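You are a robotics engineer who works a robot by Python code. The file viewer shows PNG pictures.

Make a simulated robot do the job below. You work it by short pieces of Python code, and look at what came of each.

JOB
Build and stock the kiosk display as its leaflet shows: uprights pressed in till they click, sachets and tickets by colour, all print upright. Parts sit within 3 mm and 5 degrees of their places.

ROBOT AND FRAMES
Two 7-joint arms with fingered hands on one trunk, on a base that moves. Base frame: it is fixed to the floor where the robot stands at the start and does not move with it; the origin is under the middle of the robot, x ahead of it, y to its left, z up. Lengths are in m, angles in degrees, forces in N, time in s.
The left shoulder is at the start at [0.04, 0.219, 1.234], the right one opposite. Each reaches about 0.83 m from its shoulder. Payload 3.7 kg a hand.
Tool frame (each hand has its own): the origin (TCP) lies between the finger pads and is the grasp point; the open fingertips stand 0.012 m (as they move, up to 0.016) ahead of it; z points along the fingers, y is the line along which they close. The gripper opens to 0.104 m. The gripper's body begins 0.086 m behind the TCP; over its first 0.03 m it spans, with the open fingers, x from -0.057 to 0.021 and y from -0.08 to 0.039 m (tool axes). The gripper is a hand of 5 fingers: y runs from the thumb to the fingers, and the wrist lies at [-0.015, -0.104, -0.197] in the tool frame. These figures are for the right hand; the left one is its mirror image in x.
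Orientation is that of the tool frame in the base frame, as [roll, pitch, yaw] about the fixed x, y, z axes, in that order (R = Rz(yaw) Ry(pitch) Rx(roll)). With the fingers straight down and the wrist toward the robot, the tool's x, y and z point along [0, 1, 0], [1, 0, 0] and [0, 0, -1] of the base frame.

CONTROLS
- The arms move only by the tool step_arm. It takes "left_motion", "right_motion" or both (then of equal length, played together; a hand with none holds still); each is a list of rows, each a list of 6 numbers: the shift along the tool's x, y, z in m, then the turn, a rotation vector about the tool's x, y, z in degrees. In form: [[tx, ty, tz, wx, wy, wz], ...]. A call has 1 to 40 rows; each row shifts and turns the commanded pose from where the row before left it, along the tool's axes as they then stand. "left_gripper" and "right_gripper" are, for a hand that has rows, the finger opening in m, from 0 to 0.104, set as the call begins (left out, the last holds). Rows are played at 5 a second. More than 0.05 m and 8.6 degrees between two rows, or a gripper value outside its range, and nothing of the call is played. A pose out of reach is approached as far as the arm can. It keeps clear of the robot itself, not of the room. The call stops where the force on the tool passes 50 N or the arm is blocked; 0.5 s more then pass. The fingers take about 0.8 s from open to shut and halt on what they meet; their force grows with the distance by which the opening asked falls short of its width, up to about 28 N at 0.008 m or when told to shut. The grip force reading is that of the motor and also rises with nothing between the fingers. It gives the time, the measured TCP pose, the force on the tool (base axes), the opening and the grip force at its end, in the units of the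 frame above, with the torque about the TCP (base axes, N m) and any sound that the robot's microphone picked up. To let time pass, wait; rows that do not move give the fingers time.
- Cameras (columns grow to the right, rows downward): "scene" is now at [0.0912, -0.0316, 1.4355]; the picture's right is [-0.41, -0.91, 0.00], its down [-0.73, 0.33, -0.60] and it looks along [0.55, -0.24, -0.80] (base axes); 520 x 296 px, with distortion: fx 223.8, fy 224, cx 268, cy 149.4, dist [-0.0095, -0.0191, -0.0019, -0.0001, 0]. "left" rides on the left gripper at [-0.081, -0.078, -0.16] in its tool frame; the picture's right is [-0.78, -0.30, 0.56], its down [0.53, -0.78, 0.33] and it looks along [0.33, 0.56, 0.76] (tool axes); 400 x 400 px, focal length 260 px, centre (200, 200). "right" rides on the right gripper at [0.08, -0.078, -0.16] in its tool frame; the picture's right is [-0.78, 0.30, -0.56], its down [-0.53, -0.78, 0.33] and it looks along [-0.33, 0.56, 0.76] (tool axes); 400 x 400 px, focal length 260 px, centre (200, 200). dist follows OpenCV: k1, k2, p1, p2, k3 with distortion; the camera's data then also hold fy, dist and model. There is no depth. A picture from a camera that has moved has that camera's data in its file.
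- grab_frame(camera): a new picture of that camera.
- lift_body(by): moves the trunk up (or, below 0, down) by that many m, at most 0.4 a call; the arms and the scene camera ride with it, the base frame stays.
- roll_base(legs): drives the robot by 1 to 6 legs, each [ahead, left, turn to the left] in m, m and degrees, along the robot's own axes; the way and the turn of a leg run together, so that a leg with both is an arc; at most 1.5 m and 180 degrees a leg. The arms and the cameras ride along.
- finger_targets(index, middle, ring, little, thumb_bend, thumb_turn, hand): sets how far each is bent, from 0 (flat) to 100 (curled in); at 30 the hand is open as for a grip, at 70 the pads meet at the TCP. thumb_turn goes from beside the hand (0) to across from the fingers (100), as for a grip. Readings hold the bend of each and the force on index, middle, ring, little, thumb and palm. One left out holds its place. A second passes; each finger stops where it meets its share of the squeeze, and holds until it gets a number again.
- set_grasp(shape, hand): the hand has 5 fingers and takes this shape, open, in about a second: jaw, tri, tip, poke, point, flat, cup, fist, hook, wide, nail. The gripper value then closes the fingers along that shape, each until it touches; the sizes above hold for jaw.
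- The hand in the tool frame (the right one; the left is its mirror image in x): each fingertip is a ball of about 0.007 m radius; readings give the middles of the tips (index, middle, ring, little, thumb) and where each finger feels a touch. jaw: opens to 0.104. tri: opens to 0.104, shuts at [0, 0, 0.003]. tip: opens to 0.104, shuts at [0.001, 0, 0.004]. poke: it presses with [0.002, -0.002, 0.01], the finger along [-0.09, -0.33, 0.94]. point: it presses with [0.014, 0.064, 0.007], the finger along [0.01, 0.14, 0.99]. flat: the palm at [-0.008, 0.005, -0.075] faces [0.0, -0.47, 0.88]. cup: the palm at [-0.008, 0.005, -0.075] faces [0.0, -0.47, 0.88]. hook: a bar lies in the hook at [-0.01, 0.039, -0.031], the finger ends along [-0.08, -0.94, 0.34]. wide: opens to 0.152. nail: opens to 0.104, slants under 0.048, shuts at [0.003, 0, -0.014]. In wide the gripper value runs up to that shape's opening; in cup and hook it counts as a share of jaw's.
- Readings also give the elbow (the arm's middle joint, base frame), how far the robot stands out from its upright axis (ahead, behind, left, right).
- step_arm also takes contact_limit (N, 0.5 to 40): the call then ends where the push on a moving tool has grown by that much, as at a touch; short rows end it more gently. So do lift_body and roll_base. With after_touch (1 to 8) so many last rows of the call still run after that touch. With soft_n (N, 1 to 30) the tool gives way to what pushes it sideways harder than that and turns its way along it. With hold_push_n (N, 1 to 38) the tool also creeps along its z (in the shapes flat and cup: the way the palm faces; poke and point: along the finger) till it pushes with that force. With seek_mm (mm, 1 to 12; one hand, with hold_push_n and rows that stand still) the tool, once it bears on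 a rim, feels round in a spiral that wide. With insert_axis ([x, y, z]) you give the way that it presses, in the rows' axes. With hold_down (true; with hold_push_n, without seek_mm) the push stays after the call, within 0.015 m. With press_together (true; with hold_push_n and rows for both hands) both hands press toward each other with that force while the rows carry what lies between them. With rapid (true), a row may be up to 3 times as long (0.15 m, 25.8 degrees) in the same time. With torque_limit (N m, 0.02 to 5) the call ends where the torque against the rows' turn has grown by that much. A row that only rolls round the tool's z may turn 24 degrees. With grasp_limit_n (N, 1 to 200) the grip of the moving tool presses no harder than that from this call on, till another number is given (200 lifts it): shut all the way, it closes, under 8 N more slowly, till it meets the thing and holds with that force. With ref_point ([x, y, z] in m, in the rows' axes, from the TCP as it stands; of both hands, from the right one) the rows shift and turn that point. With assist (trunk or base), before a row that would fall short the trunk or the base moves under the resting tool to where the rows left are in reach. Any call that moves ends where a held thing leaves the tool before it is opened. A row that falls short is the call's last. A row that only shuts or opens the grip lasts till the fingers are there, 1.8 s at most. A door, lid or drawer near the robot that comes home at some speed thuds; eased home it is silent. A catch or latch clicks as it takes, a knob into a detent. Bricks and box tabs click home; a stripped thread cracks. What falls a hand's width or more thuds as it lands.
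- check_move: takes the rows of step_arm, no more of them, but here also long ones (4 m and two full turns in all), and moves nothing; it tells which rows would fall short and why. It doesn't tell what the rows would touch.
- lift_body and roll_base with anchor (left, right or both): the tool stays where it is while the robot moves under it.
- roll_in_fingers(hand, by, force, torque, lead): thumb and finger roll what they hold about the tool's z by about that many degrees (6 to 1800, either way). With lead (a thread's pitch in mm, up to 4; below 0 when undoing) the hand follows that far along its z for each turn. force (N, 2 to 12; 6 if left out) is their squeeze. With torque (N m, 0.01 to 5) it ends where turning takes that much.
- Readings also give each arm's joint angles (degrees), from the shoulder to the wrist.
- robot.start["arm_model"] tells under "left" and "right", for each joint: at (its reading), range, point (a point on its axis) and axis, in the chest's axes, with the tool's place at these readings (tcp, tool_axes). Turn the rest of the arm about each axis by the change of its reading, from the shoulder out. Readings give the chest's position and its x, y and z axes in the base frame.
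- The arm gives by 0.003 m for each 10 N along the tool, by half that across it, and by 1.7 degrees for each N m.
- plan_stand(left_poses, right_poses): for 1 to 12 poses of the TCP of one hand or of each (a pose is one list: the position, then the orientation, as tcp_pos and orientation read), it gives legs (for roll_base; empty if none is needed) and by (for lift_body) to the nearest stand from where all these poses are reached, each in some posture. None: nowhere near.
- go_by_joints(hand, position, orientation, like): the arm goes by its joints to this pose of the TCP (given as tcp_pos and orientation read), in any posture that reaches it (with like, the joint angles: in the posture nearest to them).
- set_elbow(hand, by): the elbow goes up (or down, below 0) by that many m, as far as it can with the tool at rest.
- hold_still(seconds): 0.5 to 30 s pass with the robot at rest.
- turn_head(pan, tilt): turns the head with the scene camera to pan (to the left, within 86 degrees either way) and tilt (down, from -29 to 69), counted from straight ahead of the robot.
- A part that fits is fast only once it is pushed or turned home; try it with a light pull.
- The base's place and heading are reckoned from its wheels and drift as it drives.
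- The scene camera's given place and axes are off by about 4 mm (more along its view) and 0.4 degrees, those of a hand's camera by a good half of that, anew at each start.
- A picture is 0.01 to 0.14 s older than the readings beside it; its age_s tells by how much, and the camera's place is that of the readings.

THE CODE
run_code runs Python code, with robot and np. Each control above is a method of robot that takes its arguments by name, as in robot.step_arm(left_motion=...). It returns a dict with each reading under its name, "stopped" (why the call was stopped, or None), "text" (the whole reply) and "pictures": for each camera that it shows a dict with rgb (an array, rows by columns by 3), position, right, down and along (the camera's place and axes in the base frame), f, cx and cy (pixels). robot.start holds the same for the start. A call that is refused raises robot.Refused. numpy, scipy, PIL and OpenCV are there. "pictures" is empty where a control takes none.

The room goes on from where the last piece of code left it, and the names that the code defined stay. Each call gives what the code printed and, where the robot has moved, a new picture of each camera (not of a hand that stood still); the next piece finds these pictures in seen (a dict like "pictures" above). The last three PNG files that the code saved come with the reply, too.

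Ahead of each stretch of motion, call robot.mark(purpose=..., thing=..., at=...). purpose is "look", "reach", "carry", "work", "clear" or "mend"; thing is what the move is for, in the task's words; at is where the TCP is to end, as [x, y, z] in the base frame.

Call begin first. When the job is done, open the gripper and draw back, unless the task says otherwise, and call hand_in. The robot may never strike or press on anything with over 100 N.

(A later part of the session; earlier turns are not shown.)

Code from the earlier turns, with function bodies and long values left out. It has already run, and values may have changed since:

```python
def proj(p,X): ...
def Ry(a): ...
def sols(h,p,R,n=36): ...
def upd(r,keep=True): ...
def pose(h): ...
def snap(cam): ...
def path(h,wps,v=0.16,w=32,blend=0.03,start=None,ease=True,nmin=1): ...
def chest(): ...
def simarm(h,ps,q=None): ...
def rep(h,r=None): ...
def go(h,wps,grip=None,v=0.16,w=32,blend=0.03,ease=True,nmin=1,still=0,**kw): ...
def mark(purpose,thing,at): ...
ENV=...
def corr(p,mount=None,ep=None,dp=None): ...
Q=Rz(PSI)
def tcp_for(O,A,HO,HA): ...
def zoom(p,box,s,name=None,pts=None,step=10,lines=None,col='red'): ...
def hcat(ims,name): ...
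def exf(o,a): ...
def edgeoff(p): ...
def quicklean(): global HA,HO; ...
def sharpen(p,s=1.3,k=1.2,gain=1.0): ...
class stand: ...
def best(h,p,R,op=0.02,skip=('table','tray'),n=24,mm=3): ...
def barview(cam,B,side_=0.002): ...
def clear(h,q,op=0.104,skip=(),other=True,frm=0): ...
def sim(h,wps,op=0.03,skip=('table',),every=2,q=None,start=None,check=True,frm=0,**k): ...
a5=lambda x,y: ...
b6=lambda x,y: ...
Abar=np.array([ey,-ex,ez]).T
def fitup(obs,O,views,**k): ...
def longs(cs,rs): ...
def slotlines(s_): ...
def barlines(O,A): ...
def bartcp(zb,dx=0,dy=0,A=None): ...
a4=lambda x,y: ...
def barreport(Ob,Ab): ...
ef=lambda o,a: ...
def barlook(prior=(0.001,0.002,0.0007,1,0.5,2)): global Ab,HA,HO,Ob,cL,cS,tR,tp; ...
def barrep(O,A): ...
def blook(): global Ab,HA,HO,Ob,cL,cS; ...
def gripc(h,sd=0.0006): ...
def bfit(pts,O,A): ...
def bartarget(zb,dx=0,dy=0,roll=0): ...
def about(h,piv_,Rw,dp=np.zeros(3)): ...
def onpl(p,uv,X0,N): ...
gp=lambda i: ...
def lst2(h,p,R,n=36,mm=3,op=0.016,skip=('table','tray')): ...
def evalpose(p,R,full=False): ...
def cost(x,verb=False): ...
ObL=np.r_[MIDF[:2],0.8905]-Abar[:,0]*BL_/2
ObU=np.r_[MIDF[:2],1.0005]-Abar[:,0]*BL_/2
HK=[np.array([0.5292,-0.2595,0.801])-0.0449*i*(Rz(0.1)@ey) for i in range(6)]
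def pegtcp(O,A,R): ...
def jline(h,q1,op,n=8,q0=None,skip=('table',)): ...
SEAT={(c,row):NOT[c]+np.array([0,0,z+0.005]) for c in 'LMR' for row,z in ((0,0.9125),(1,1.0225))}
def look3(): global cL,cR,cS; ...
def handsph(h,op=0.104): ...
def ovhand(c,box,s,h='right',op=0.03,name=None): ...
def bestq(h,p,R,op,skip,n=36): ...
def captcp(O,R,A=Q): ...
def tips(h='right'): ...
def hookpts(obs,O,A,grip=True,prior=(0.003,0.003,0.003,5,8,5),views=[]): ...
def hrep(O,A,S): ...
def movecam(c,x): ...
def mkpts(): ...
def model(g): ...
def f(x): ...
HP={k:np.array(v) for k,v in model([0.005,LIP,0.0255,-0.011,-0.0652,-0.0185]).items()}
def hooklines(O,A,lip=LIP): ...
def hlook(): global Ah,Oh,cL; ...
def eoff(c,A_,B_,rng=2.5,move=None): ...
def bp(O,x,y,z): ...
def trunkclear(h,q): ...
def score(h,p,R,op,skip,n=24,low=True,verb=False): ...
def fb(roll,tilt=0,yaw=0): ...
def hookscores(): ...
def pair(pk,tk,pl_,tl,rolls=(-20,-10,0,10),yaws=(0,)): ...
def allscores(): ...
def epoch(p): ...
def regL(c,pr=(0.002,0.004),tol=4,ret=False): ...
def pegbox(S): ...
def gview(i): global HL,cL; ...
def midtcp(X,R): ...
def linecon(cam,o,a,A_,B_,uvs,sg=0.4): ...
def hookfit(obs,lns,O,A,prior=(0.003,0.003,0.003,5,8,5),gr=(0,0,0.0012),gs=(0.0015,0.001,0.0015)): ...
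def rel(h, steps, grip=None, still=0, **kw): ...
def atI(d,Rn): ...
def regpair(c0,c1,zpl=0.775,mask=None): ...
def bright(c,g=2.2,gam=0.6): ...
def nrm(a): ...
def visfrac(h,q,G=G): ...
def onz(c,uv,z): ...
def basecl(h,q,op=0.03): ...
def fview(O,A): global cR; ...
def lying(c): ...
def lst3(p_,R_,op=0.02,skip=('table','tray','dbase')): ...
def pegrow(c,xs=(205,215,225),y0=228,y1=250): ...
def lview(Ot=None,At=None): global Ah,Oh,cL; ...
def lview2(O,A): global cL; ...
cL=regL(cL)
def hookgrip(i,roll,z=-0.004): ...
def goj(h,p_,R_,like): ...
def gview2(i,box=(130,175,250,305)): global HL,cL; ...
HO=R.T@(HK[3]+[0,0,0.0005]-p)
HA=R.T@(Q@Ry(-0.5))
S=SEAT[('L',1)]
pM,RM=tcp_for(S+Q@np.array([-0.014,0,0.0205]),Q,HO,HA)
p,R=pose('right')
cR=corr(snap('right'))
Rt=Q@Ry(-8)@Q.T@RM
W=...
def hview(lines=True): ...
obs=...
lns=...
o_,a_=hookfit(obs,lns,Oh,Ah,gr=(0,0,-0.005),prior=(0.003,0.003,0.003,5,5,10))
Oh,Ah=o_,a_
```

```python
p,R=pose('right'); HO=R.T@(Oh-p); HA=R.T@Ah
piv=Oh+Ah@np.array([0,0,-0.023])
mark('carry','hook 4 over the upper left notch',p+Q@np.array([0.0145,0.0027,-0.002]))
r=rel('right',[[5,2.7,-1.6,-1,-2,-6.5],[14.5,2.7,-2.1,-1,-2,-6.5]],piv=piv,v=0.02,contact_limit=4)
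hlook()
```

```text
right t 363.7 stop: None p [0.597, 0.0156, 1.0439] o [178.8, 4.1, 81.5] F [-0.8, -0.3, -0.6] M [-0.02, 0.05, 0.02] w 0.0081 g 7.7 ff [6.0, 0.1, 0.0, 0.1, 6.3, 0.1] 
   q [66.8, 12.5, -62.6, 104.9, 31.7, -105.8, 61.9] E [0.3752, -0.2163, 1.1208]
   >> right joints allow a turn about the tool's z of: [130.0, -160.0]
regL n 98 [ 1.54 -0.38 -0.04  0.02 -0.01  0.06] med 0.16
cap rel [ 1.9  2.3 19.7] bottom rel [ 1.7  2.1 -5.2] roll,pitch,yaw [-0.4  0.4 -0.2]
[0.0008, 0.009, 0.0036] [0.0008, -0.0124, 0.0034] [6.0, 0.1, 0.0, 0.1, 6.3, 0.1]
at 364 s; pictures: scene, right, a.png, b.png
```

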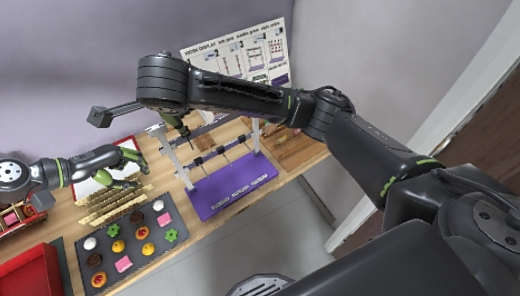

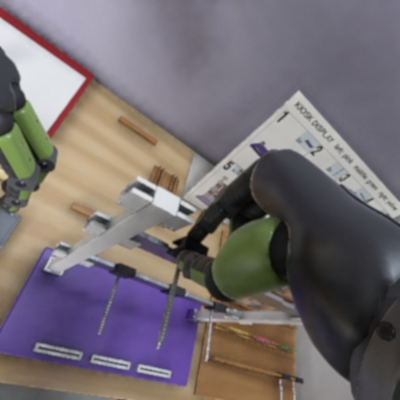

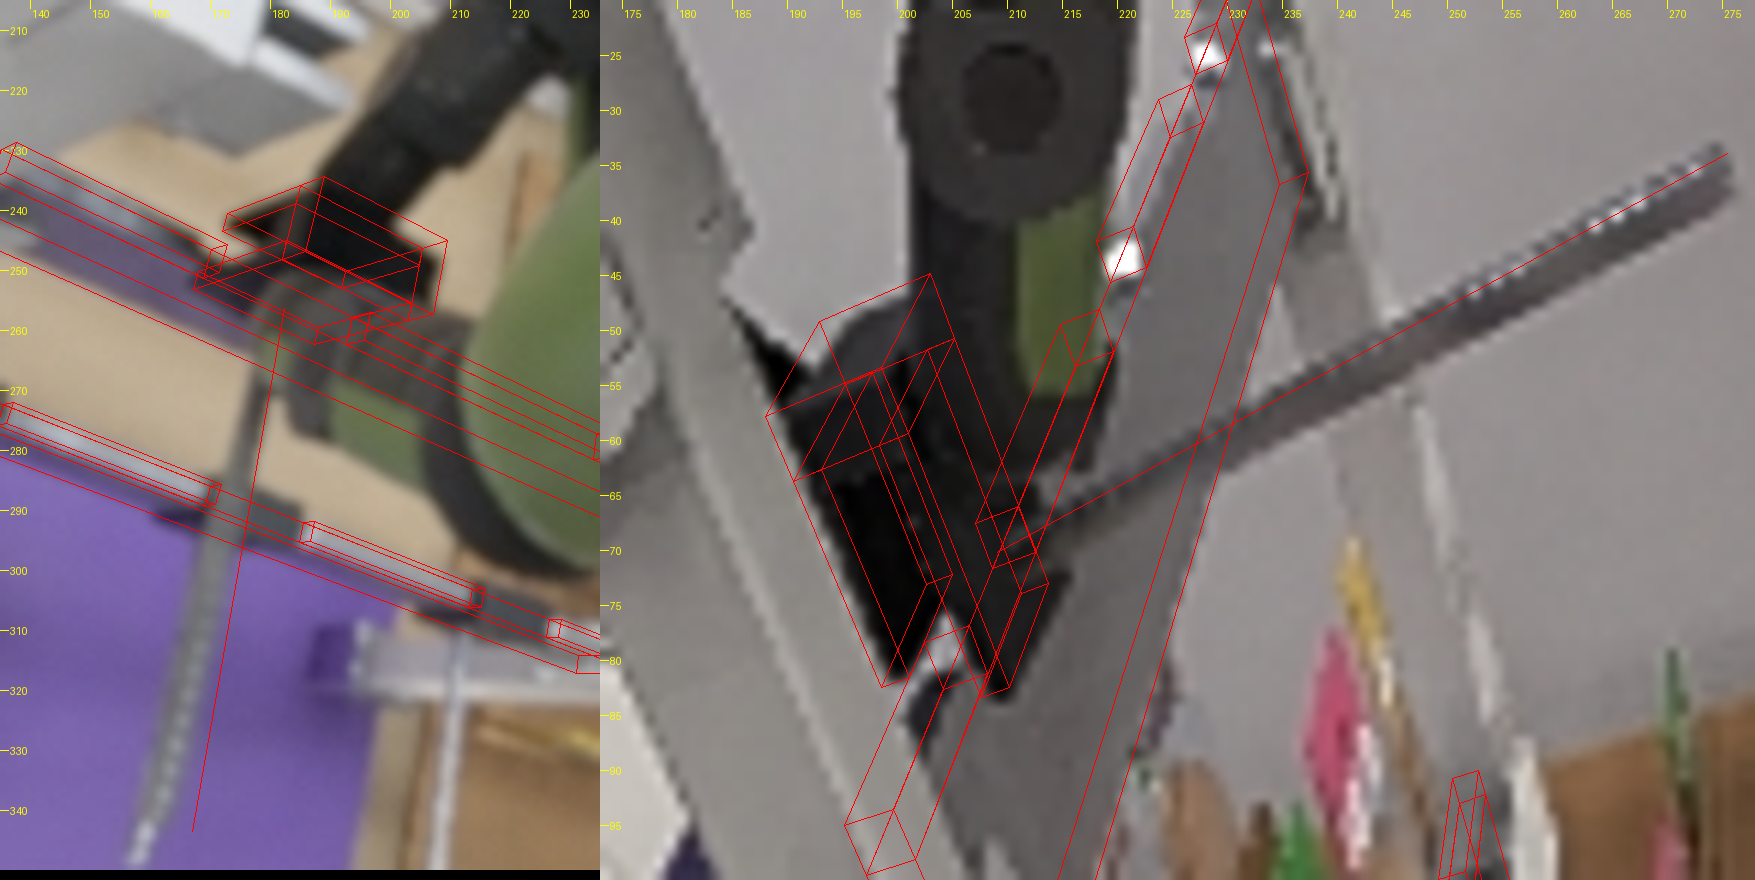

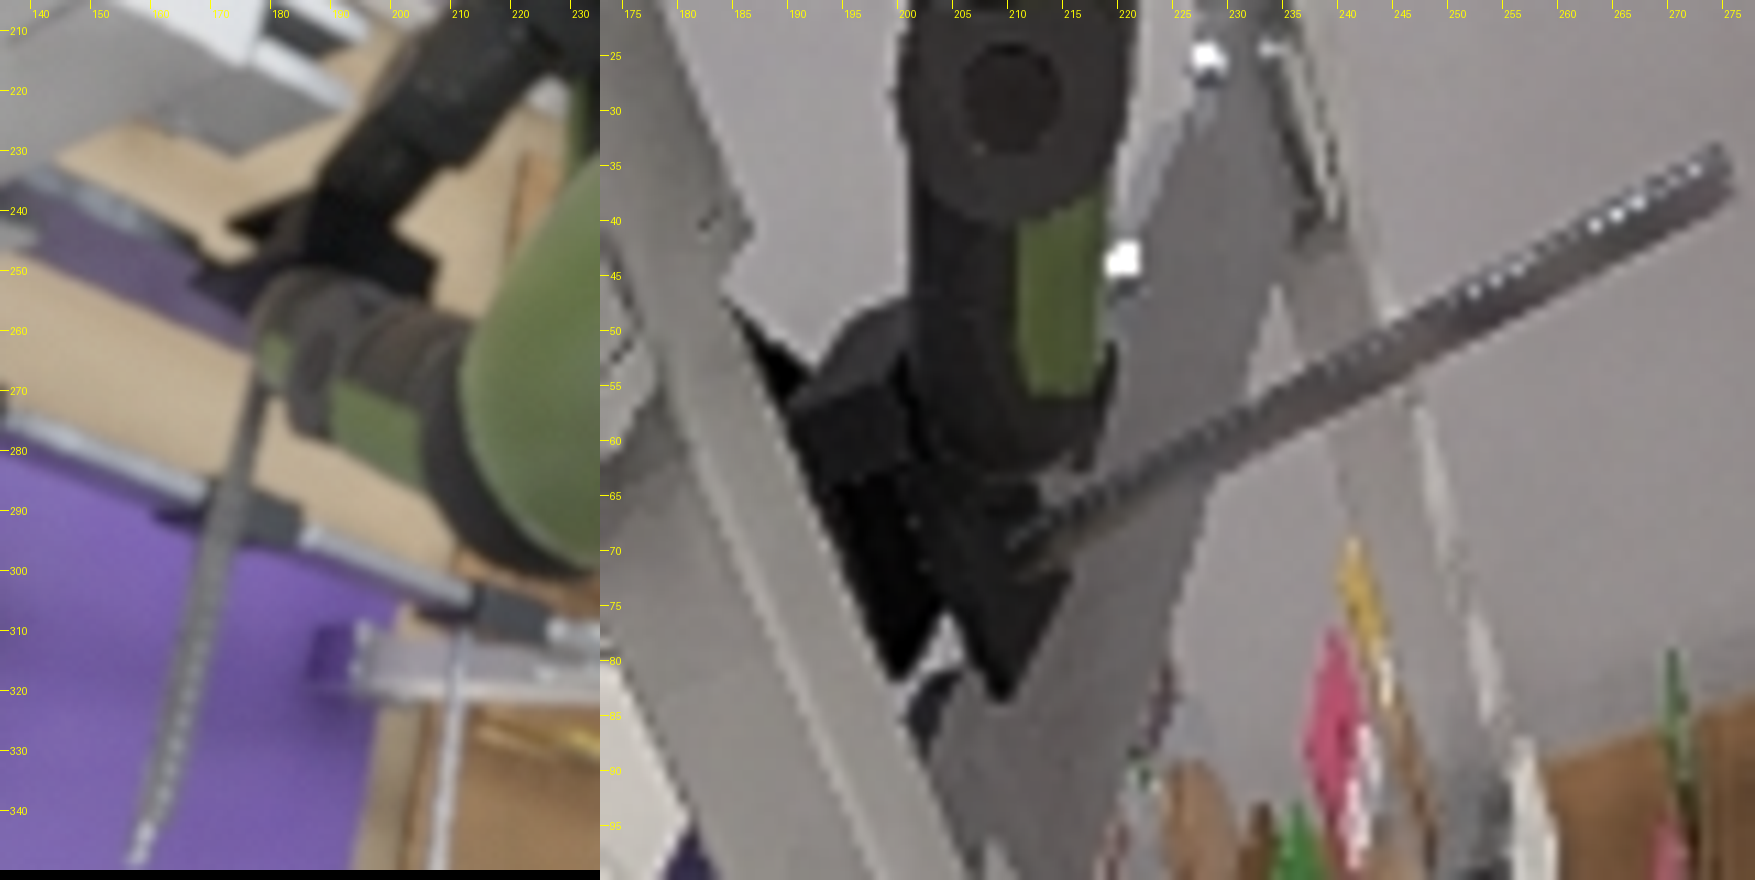

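```python
HP['tip']=np.array([-0.0648,0,-0.0115])
obs=[(cL,{'pBL':(210.3,83.5),'pBR':(215.9,72.3),'lBL':(199.0,82.0),'tip':(275.5,35.3),'TLb':(190,57.3)}),(cR,{'pBL':(166,252),'lBL':(172.7,241.8),'tip':(158,348.5),'TRb':(208.3,248.3)})]
lns=[(cL,HP['root'],HP['tip'],[(215,68),(245,52)]),(cR,HP['root'],HP['tip'],[(175.3,280),(167.3,310)])]
o_,a_=hookfit(obs,lns,Oh,Ah,gr=(0,0,-0.005),prior=(0.003,0.003,0.003,5,5,10)); hrep(o_,a_,S)
Oh,Ah=o_,a_
hcat(hview(),'a.png')
```

```text
fit mm [-1.6  0.5  0.1] deg [ 0.72  0.66 -5.23] sd [0.3 0.5 0.3] [1.12 0.5  0.61] rms 2.21 n 31
[  1.   -2.1   0.6   0.5   0.8   0.2   2.4   0.6  -2.6   0.1  -0.3   3.3  -0.5  -0.5   0.8 -10.7   1.2  -0.4   1.   -0.1  -0.5  -0.3  -0.2   0.9  -0.8]
cap rel [ 0.3  2.8 19.9] bottom rel [-0.2  2.9 -5.1] roll,pitch,yaw [ 0.2  1.1 -5.4]
at 364 s; pictures: a.png
```

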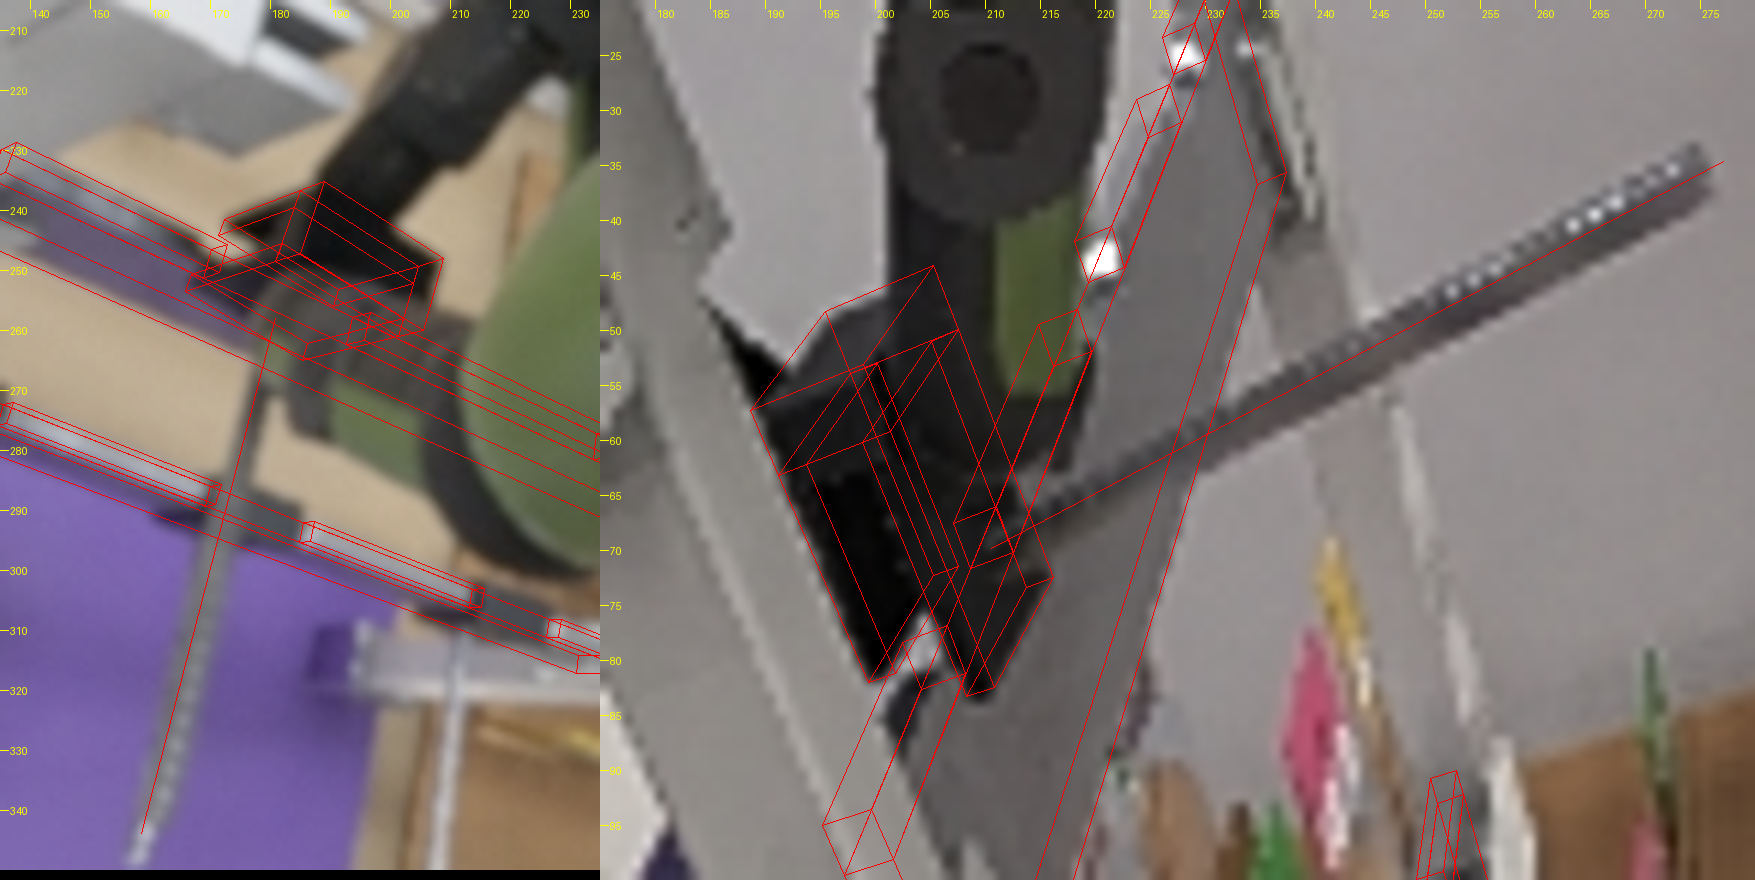

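```python
p,R=pose('right'); HO=R.T@(Oh-p); HA=R.T@Ah
piv=Oh+Ah@np.array([0,0,-0.023])
r=rel('right',[[0.1,-1.8,-0.3,0,-0.8,4.6]],piv=piv,v=0.02,contact_limit=4)
hlook()
```

```text
right t 365.0 stop: None p [0.595, 0.012, 1.0435] o [178.0, 3.8, 85.9] F [0.3, 0.1, 0.6] M [-0.03, 0.02, -0.02] w 0.0081 g 7.0 ff [6.1, 0.1, 0.0, 0.0, 6.1, 0.0] 
   q [66.2, 14.7, -62.2, 107.0, 32.6, -102.6, 58.6] E [0.3692, -0.225, 1.1173]
   >> right joints allow a turn about the tool's z of: [130.0, -170.0]
regL n 94 [ 1.67 -0.35 -0.06  0.01  0.    0.05] med 0.19
cap rel [-1.6 -1.  19.5] bottom rel [-1.7 -0.8 -5.5] roll,pitch,yaw [ 0.5  0.3 -0.9]
[0.0008, 0.009, 0.0036] [0.0008, -0.0124, 0.0034] [6.1, 0.1, 0.0, 0.0, 6.1, 0.0]
at 365 s; pictures: scene, right, a.png, b.png
```

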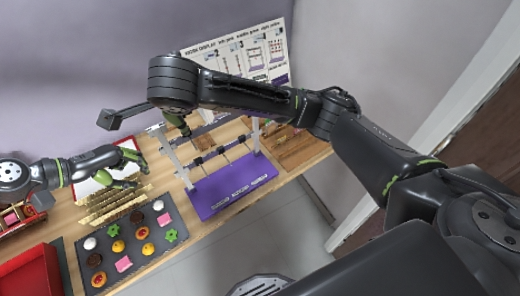

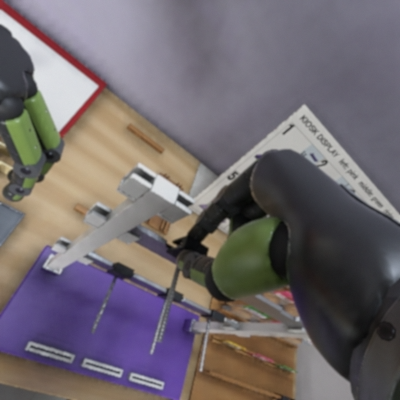

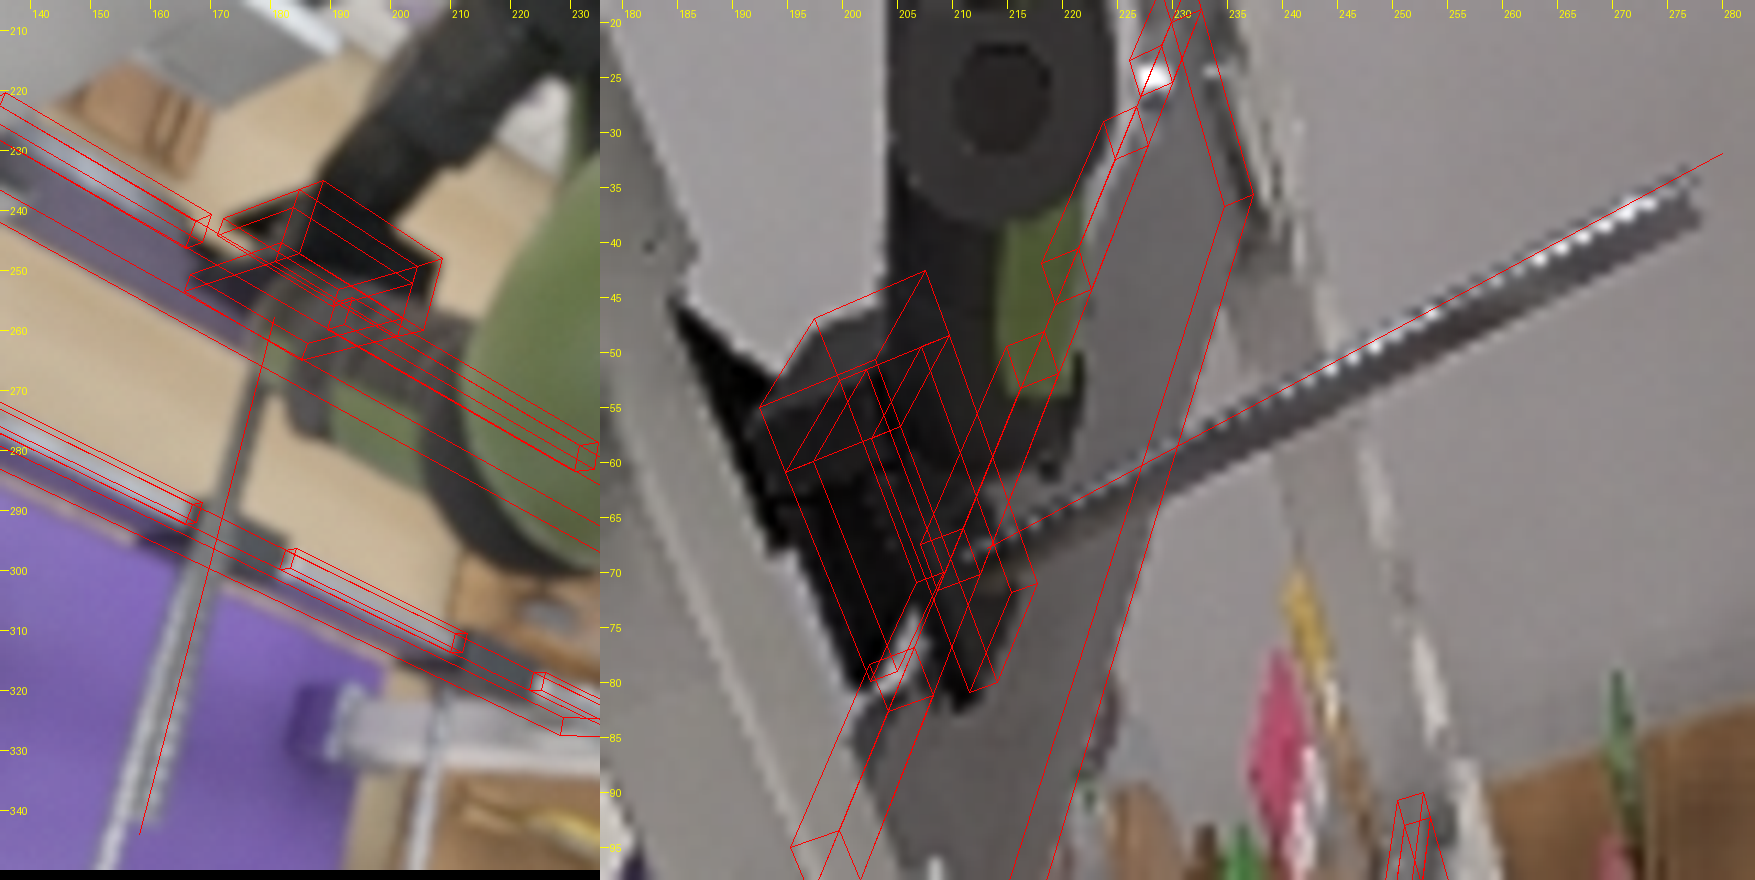

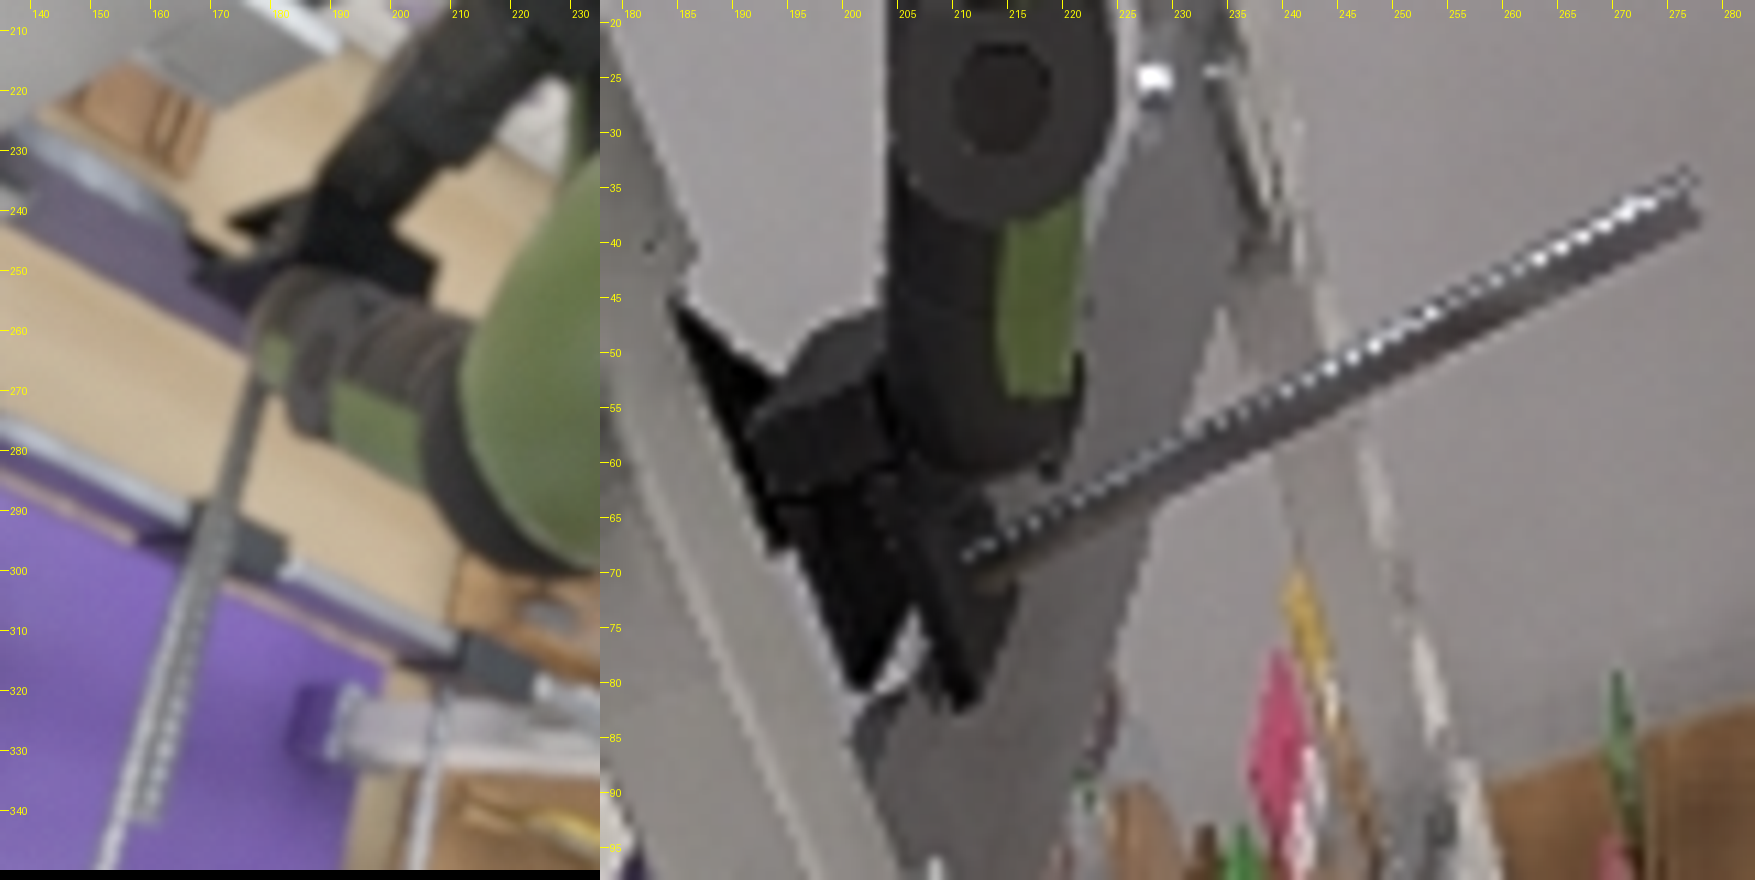

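```python
obs=[(cL,{'pBL':(212.4,82.3),'pBR':(216.2,71),'lBL':(200.6,81.0),'tip':(277.5,35.8),'TLb':(191.3,56.8)}),(cR,{'pBL':(166,251.5),'lBL':(172.7,241.8),'tip':(159.3,342.3)})]
lns=[(cL,HP['root'],HP['tip'],[(215,68.3),(245,52.7)])]
o_,a_=hookfit(obs,lns,Oh,Ah,gr=(0,0,-0.005),prior=(0.003,0.003,0.003,5,5,10)); hrep(o_,a_,S)
Oh,Ah=o_,a_; p,R=pose('right'); HO=R.T@(Oh-p); HA=R.T@Ah
b_=(Oh+Ah@np.array([0,0,-0.022])-S)@Q*1e3; print(b_)
if abs(b_[0])<1.3 and abs(b_[1])<1.6:
    mark('carry','hook 4 down into the upper left notch',p-[0,0,0.019])
    r=rel('right',[[-b_[0]+0.1,-b_[1]*0.7,-0.3],[-b_[0]+0.1,-b_[1]*0.7,-7]],v=0.012,blend=0.0005,contact_limit=3)
    hlook()
```

```text
fit mm [ 1.4  0.4 -0.6] deg [-1.77 -1.31  1.4 ] sd [0.4 0.7 0.4] [1.75 0.57 0.64] rms 1.20 n 27
[ 1.  -1.4 -0.6  2.1  1.4  0.7  1.1  0.2  0.5 -0.   0.4  1.3 -0.4 -3.6 -0.1 -2.7  1.5  0.4 -1.2  0.7 -0.4]
cap rel [-0.2 -0.6 18.8] bottom rel [ 0.2 -1.1 -6.2] roll,pitch,yaw [-1.2 -1.   0.5]
[ 0.1895 -1.082  -3.1773]
right t 366.5 stop: None p [0.594, 0.0115, 1.0353] o [178.0, 3.8, 85.9] F [-1.1, 0.2, -1.0] M [-0.01, 0.0, 0.0] w 0.0082 g 7.6 ff [6.3, 0.0, 0.1, 0.0, 6.3, 0.1] 
   q [65.3, 14.9, -62.8, 106.9, 31.8, -101.9, 58.8] E [0.3694, -0.2263, 1.1101]
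   >> right joints allow a turn about the tool's z of: [130.0, -180.0]
regL n 100 [ 1.74 -0.35 -0.14 -0.    0.01  0.04] med 0.16
cap rel [-1.2 -1.1 10.6] bottom rel [ -0.7  -1.7 -14.4] roll,pitch,yaw [-1.2 -1.   0.5]
[0.0008, 0.009, 0.0036] [0.0001, -0.0127, 0.0029] [6.3, 0.0, 0.1, 0.0, 6.3, 0.1]
at 367 s; pictures: scene, right, a.png, b.png
```

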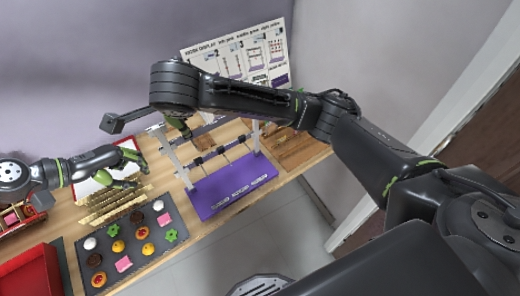

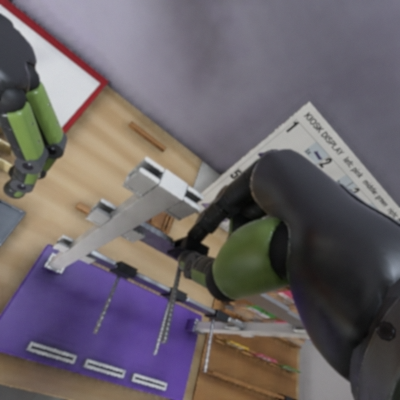

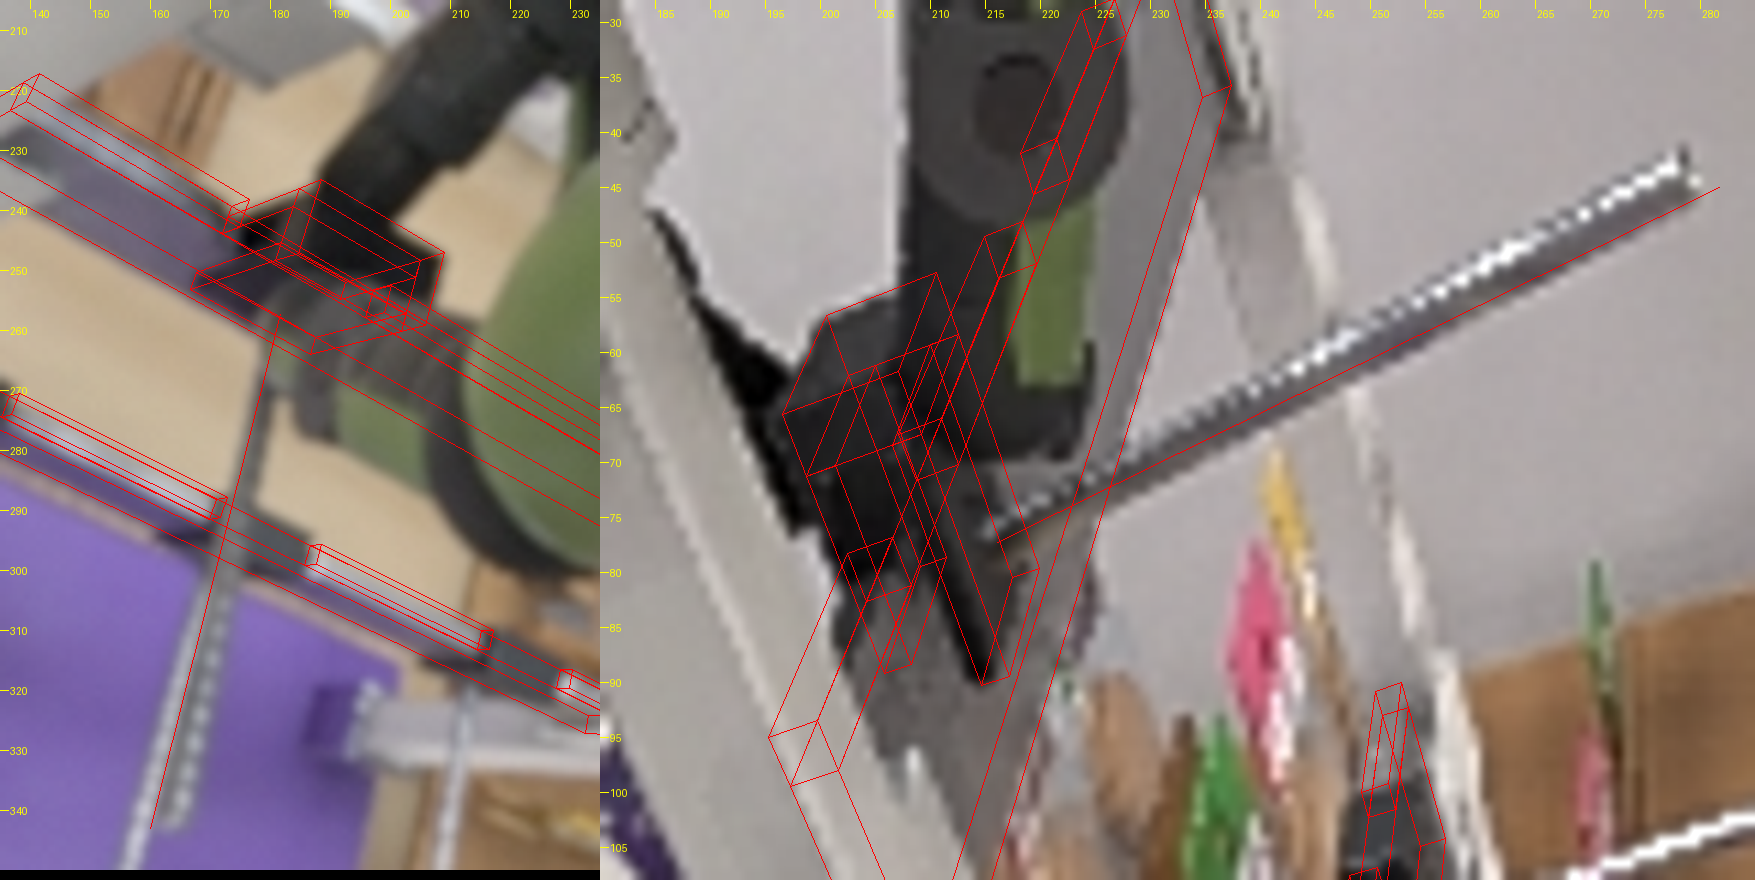

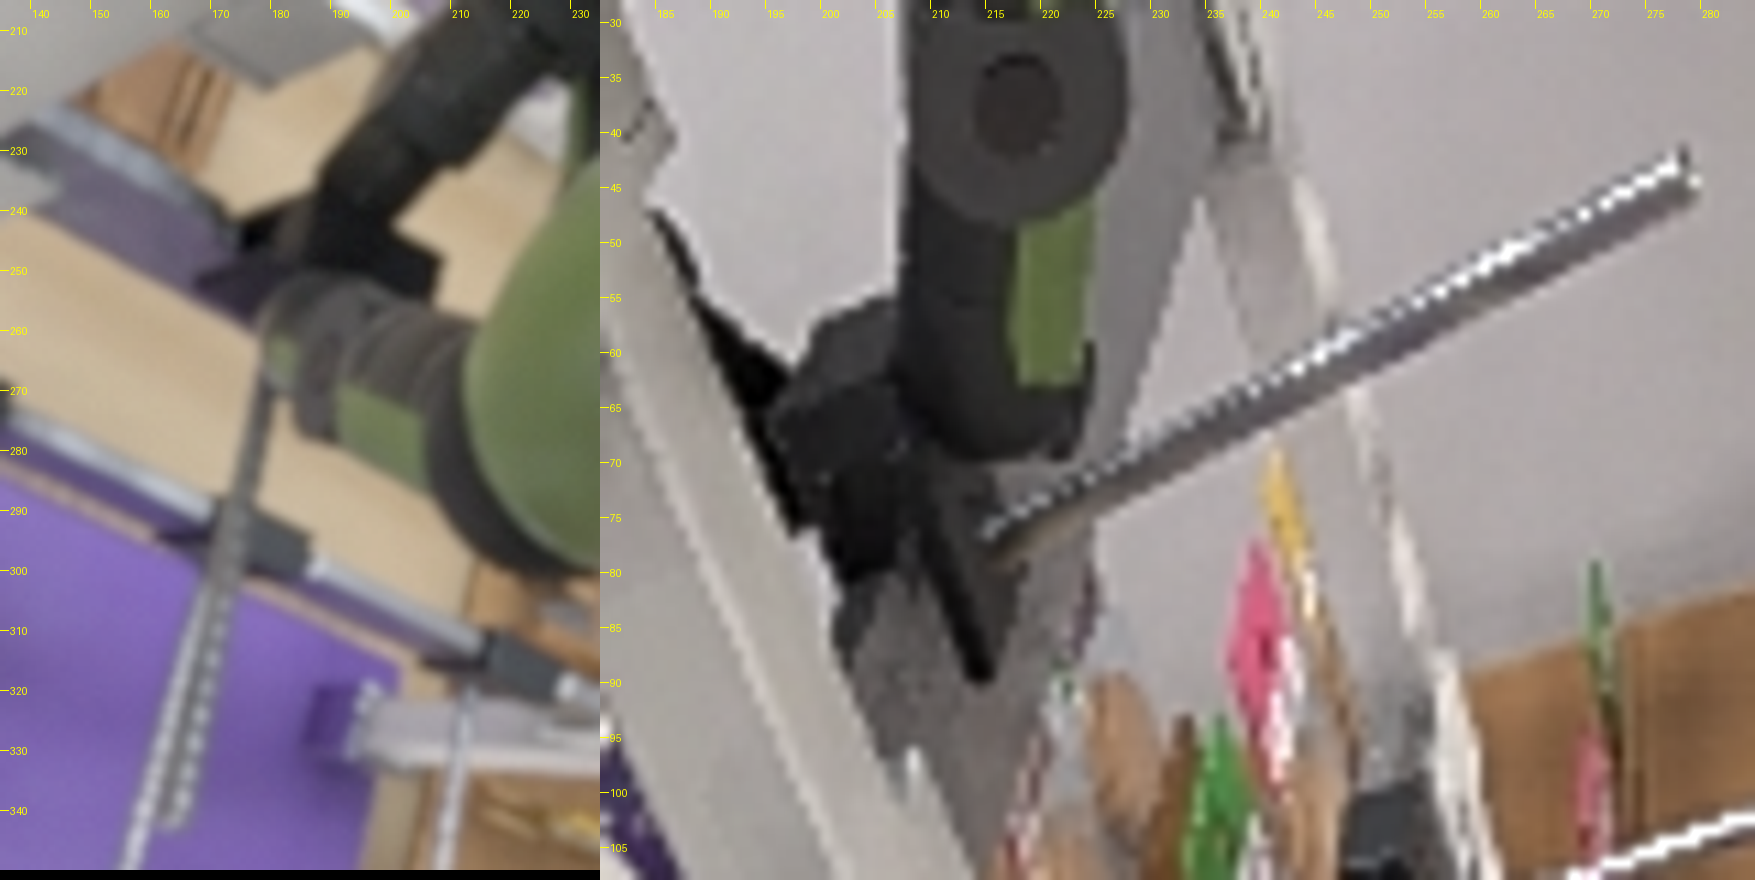

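```python
r=rel('right',[[0.4,0.4,-12.5]],v=0.015,contact_limit=2.8)
p,R=pose('right'); hrep(p+R@HO,R@HA,S)
d_=(p+R@HO-S)[2]
if d_<0.003:
    mark('clear','hook 4',p+[0,0,0.025])
    up=R.T@np.array([0,0,1.])
    rw=[list(map(float,np.r_[up*d,0,0,0])) for d in (0.0,0.0005,0.002,0.005,0.008,0.008)]
    r=upd(robot.step_arm(right_motion=rw,right_gripper=0.022)); rep('right',r)
look3(); cL=regL(cL); Oh=S.copy(); Ah=Q@Ry(-2)
hcat(hview(),'a.png'); hcat(hview(False),'b.png')
```

```text
right t 368.2 stop: None p [0.5971, 0.013, 1.026] o [178.0, 3.8, 85.9] F [-1.4, 0.0, 2.5] M [0.0, 0.03, 0.0] w 0.0082 g 7.6 ff [6.0, 0.1, 0.0, 0.0, 7.2, 0.0] 
   q [64.3, 15.0, -63.5, 106.5, 30.7, -100.7, 58.9] E [0.3617, -0.2259, 1.1094]
   >> right joints allow a turn about the tool's z of: [130.0, -180.0]
cap rel [1.8 0.5 1.3] bottom rel [  2.3  -0.1 -23.7] roll,pitch,yaw [-1.2 -1.   0.5]
right t 370.4 stop: None p [0.5954, 0.0134, 1.0496] o [178.0, 3.8, 85.9] F [-0.8, -1.0, 0.7] M [-0.01, 0.04, 0.02] w 0.0238 g 0.0 ff [0.0, 0.0, 0.1, 0.0, 0.0, 0.1] 
   q [66.5, 14.2, -61.6, 106.7, 32.7, -103.2, 58.2] E [0.3679, -0.2213, 1.1168]
   >> right joints allow a turn about the tool's z of: [130.0, -170.0]
regL n 102 [ 1.5  -0.5   0.04  0.04 -0.02  0.07] med 0.12
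at 370 s; pictures: scene, right, a.png, b.png
```

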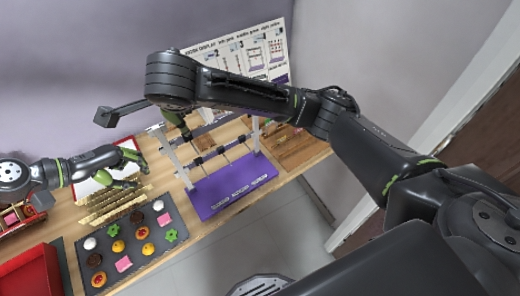

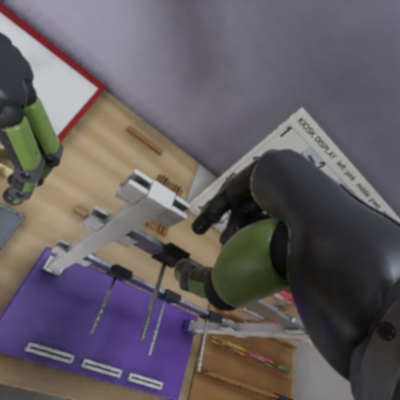

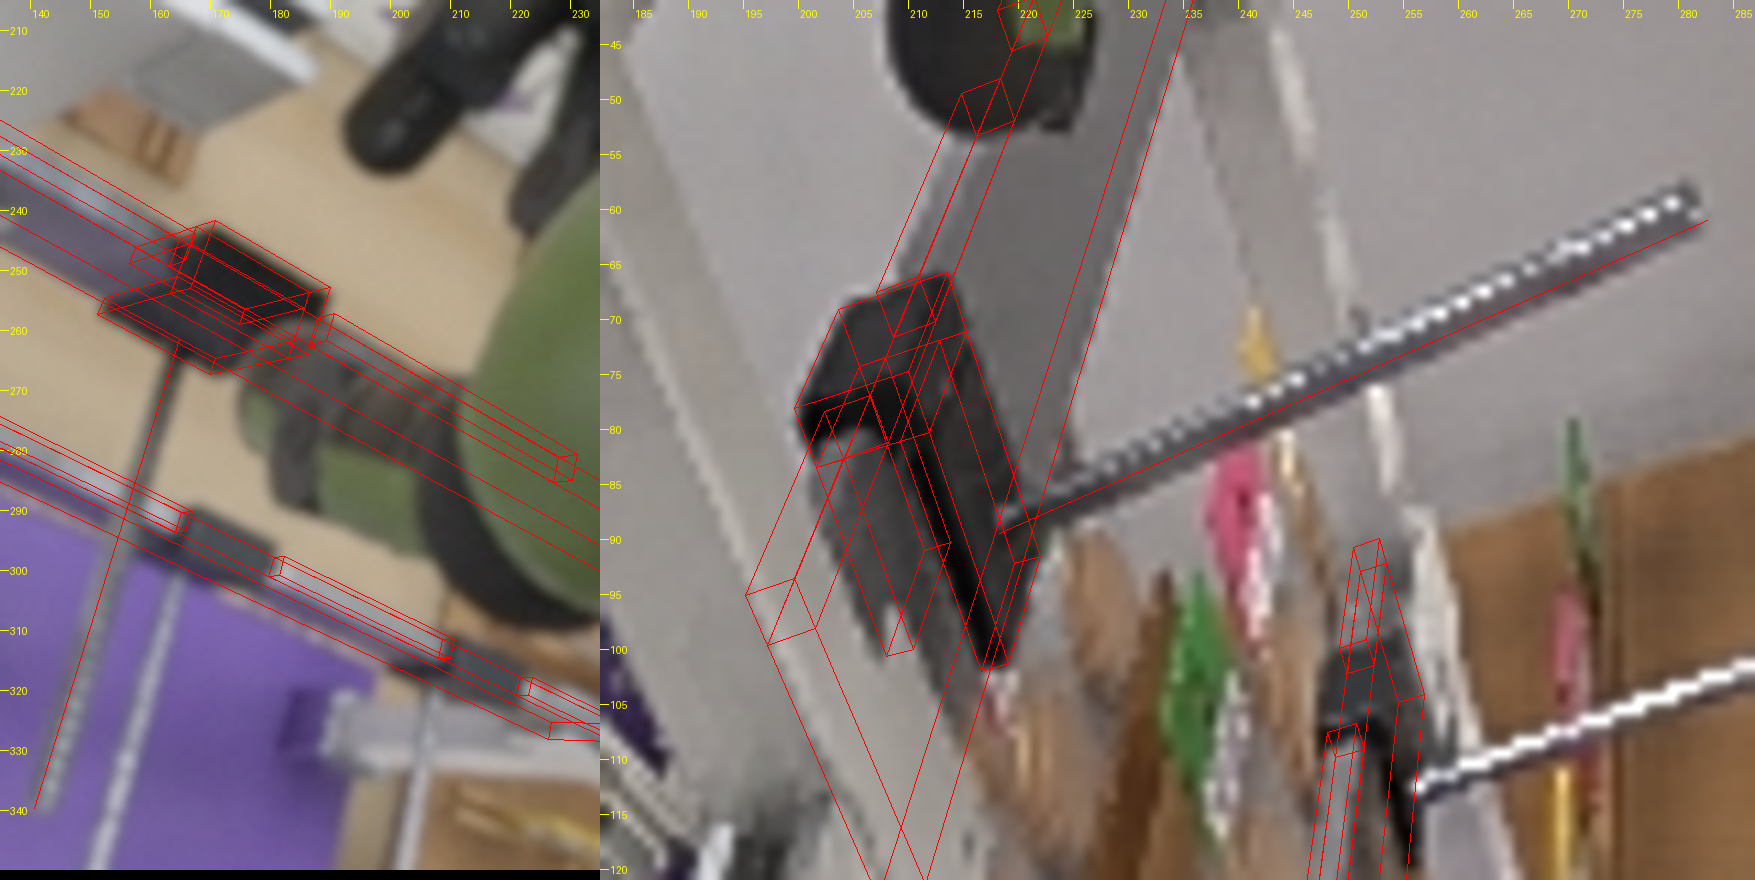

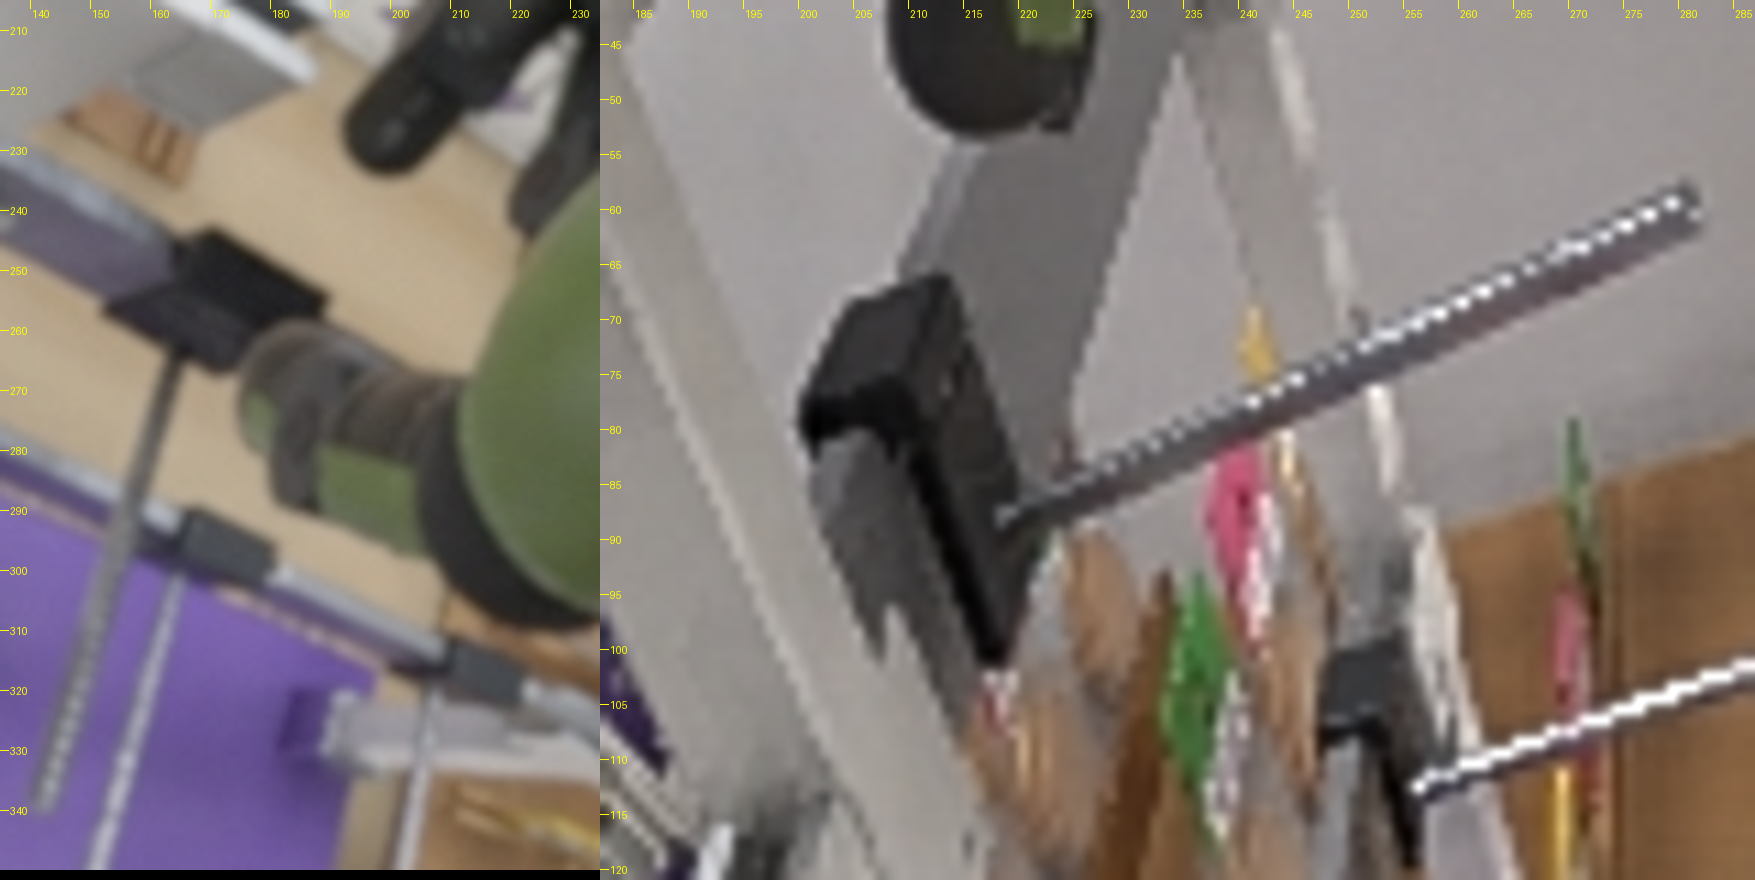

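```python
ENV['pegL1']=pegbox(SEAT[('L',1)])
def jmin(q1,q2,op,skip,n=25):
    return min((clear('right',q1+(q2-q1)*u,op,skip)+(round(u,2),) for u in np.linspace(0,1,n))),round(min(trunkclear('right',q1+(q2-q1)*u) for u in np.linspace(0,1,n)),3)
def bestq(p_,R_,op,skip,q3pref):
    C,Rc=chest(); so=[s_ for s_ in sols('right',Rc.T@(np.array(p_)-C),Rc.T@R_,72) if s_[0][5]<0 and abs(s_[0][1])<80 and abs(s_[0][4])<100]
    return min(so,key=lambda s_:abs(s_[0][2]-q3pref))[0]
p,R=pose('right'); pg,Rg=hookgrip(4,-6); pa=pg+[0,0,0.05]
q2=bestq(pa,Rg,0.022,(),36); print(q2.round(),clear('right',q2,0.022,frm=24))
for pw,tl in (((0.50,-0.04,1.055),10),((0.48,-0.08,1.04),12),((0.49,-0.15,1.02),12),((0.47,-0.12,1.03),15)):
    W=[(p+Q@np.array([-0.03,-0.008,0.006]),R),(np.array(pw),Q@Ry(-tl)@Q.T@Rg)]
    o=simarm('right',path('right',W,v=0.15)); q1=o[-1][0]
    print(pw,q1.round(),min(clear('right',o_[0],0.022,('barU','upL')) for o_ in o),jmin(q1,q2,0.022,('table','hook4')))
```

```text
[ 29.  11.  36.  79.  16. -80. -50.] (0.042, 'post:27')
(0.5, -0.04, 1.055) [  61.   29.  -62.  136.   29. -110.   64.] (0.021, 'pegL1:12') ((0.01, 'upR:12', np.float64(0.46)), 0.109)
(0.48, -0.08, 1.04) [  55.   40.  -60.  142.   26. -103.   63.] (0.014, 'post:32') ((0.008, 'upR:12', np.float64(0.33)), 0.101)
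(0.49, -0.15, 1.02) [ 48.  56. -54. 139.  29. -85.  57.] (-0.032, 'post:32') ((-0.032, 'post:32', np.float64(0.0)), 0.15)
(0.47, -0.12, 1.03) [ 49.  52. -58. 143.  23. -93.  62.] (-0.022, 'post:32') ((-0.022, 'post:32', np.float64(0.0)), 0.12)
at 370 s; pictures: none, as the robot has not moved
```

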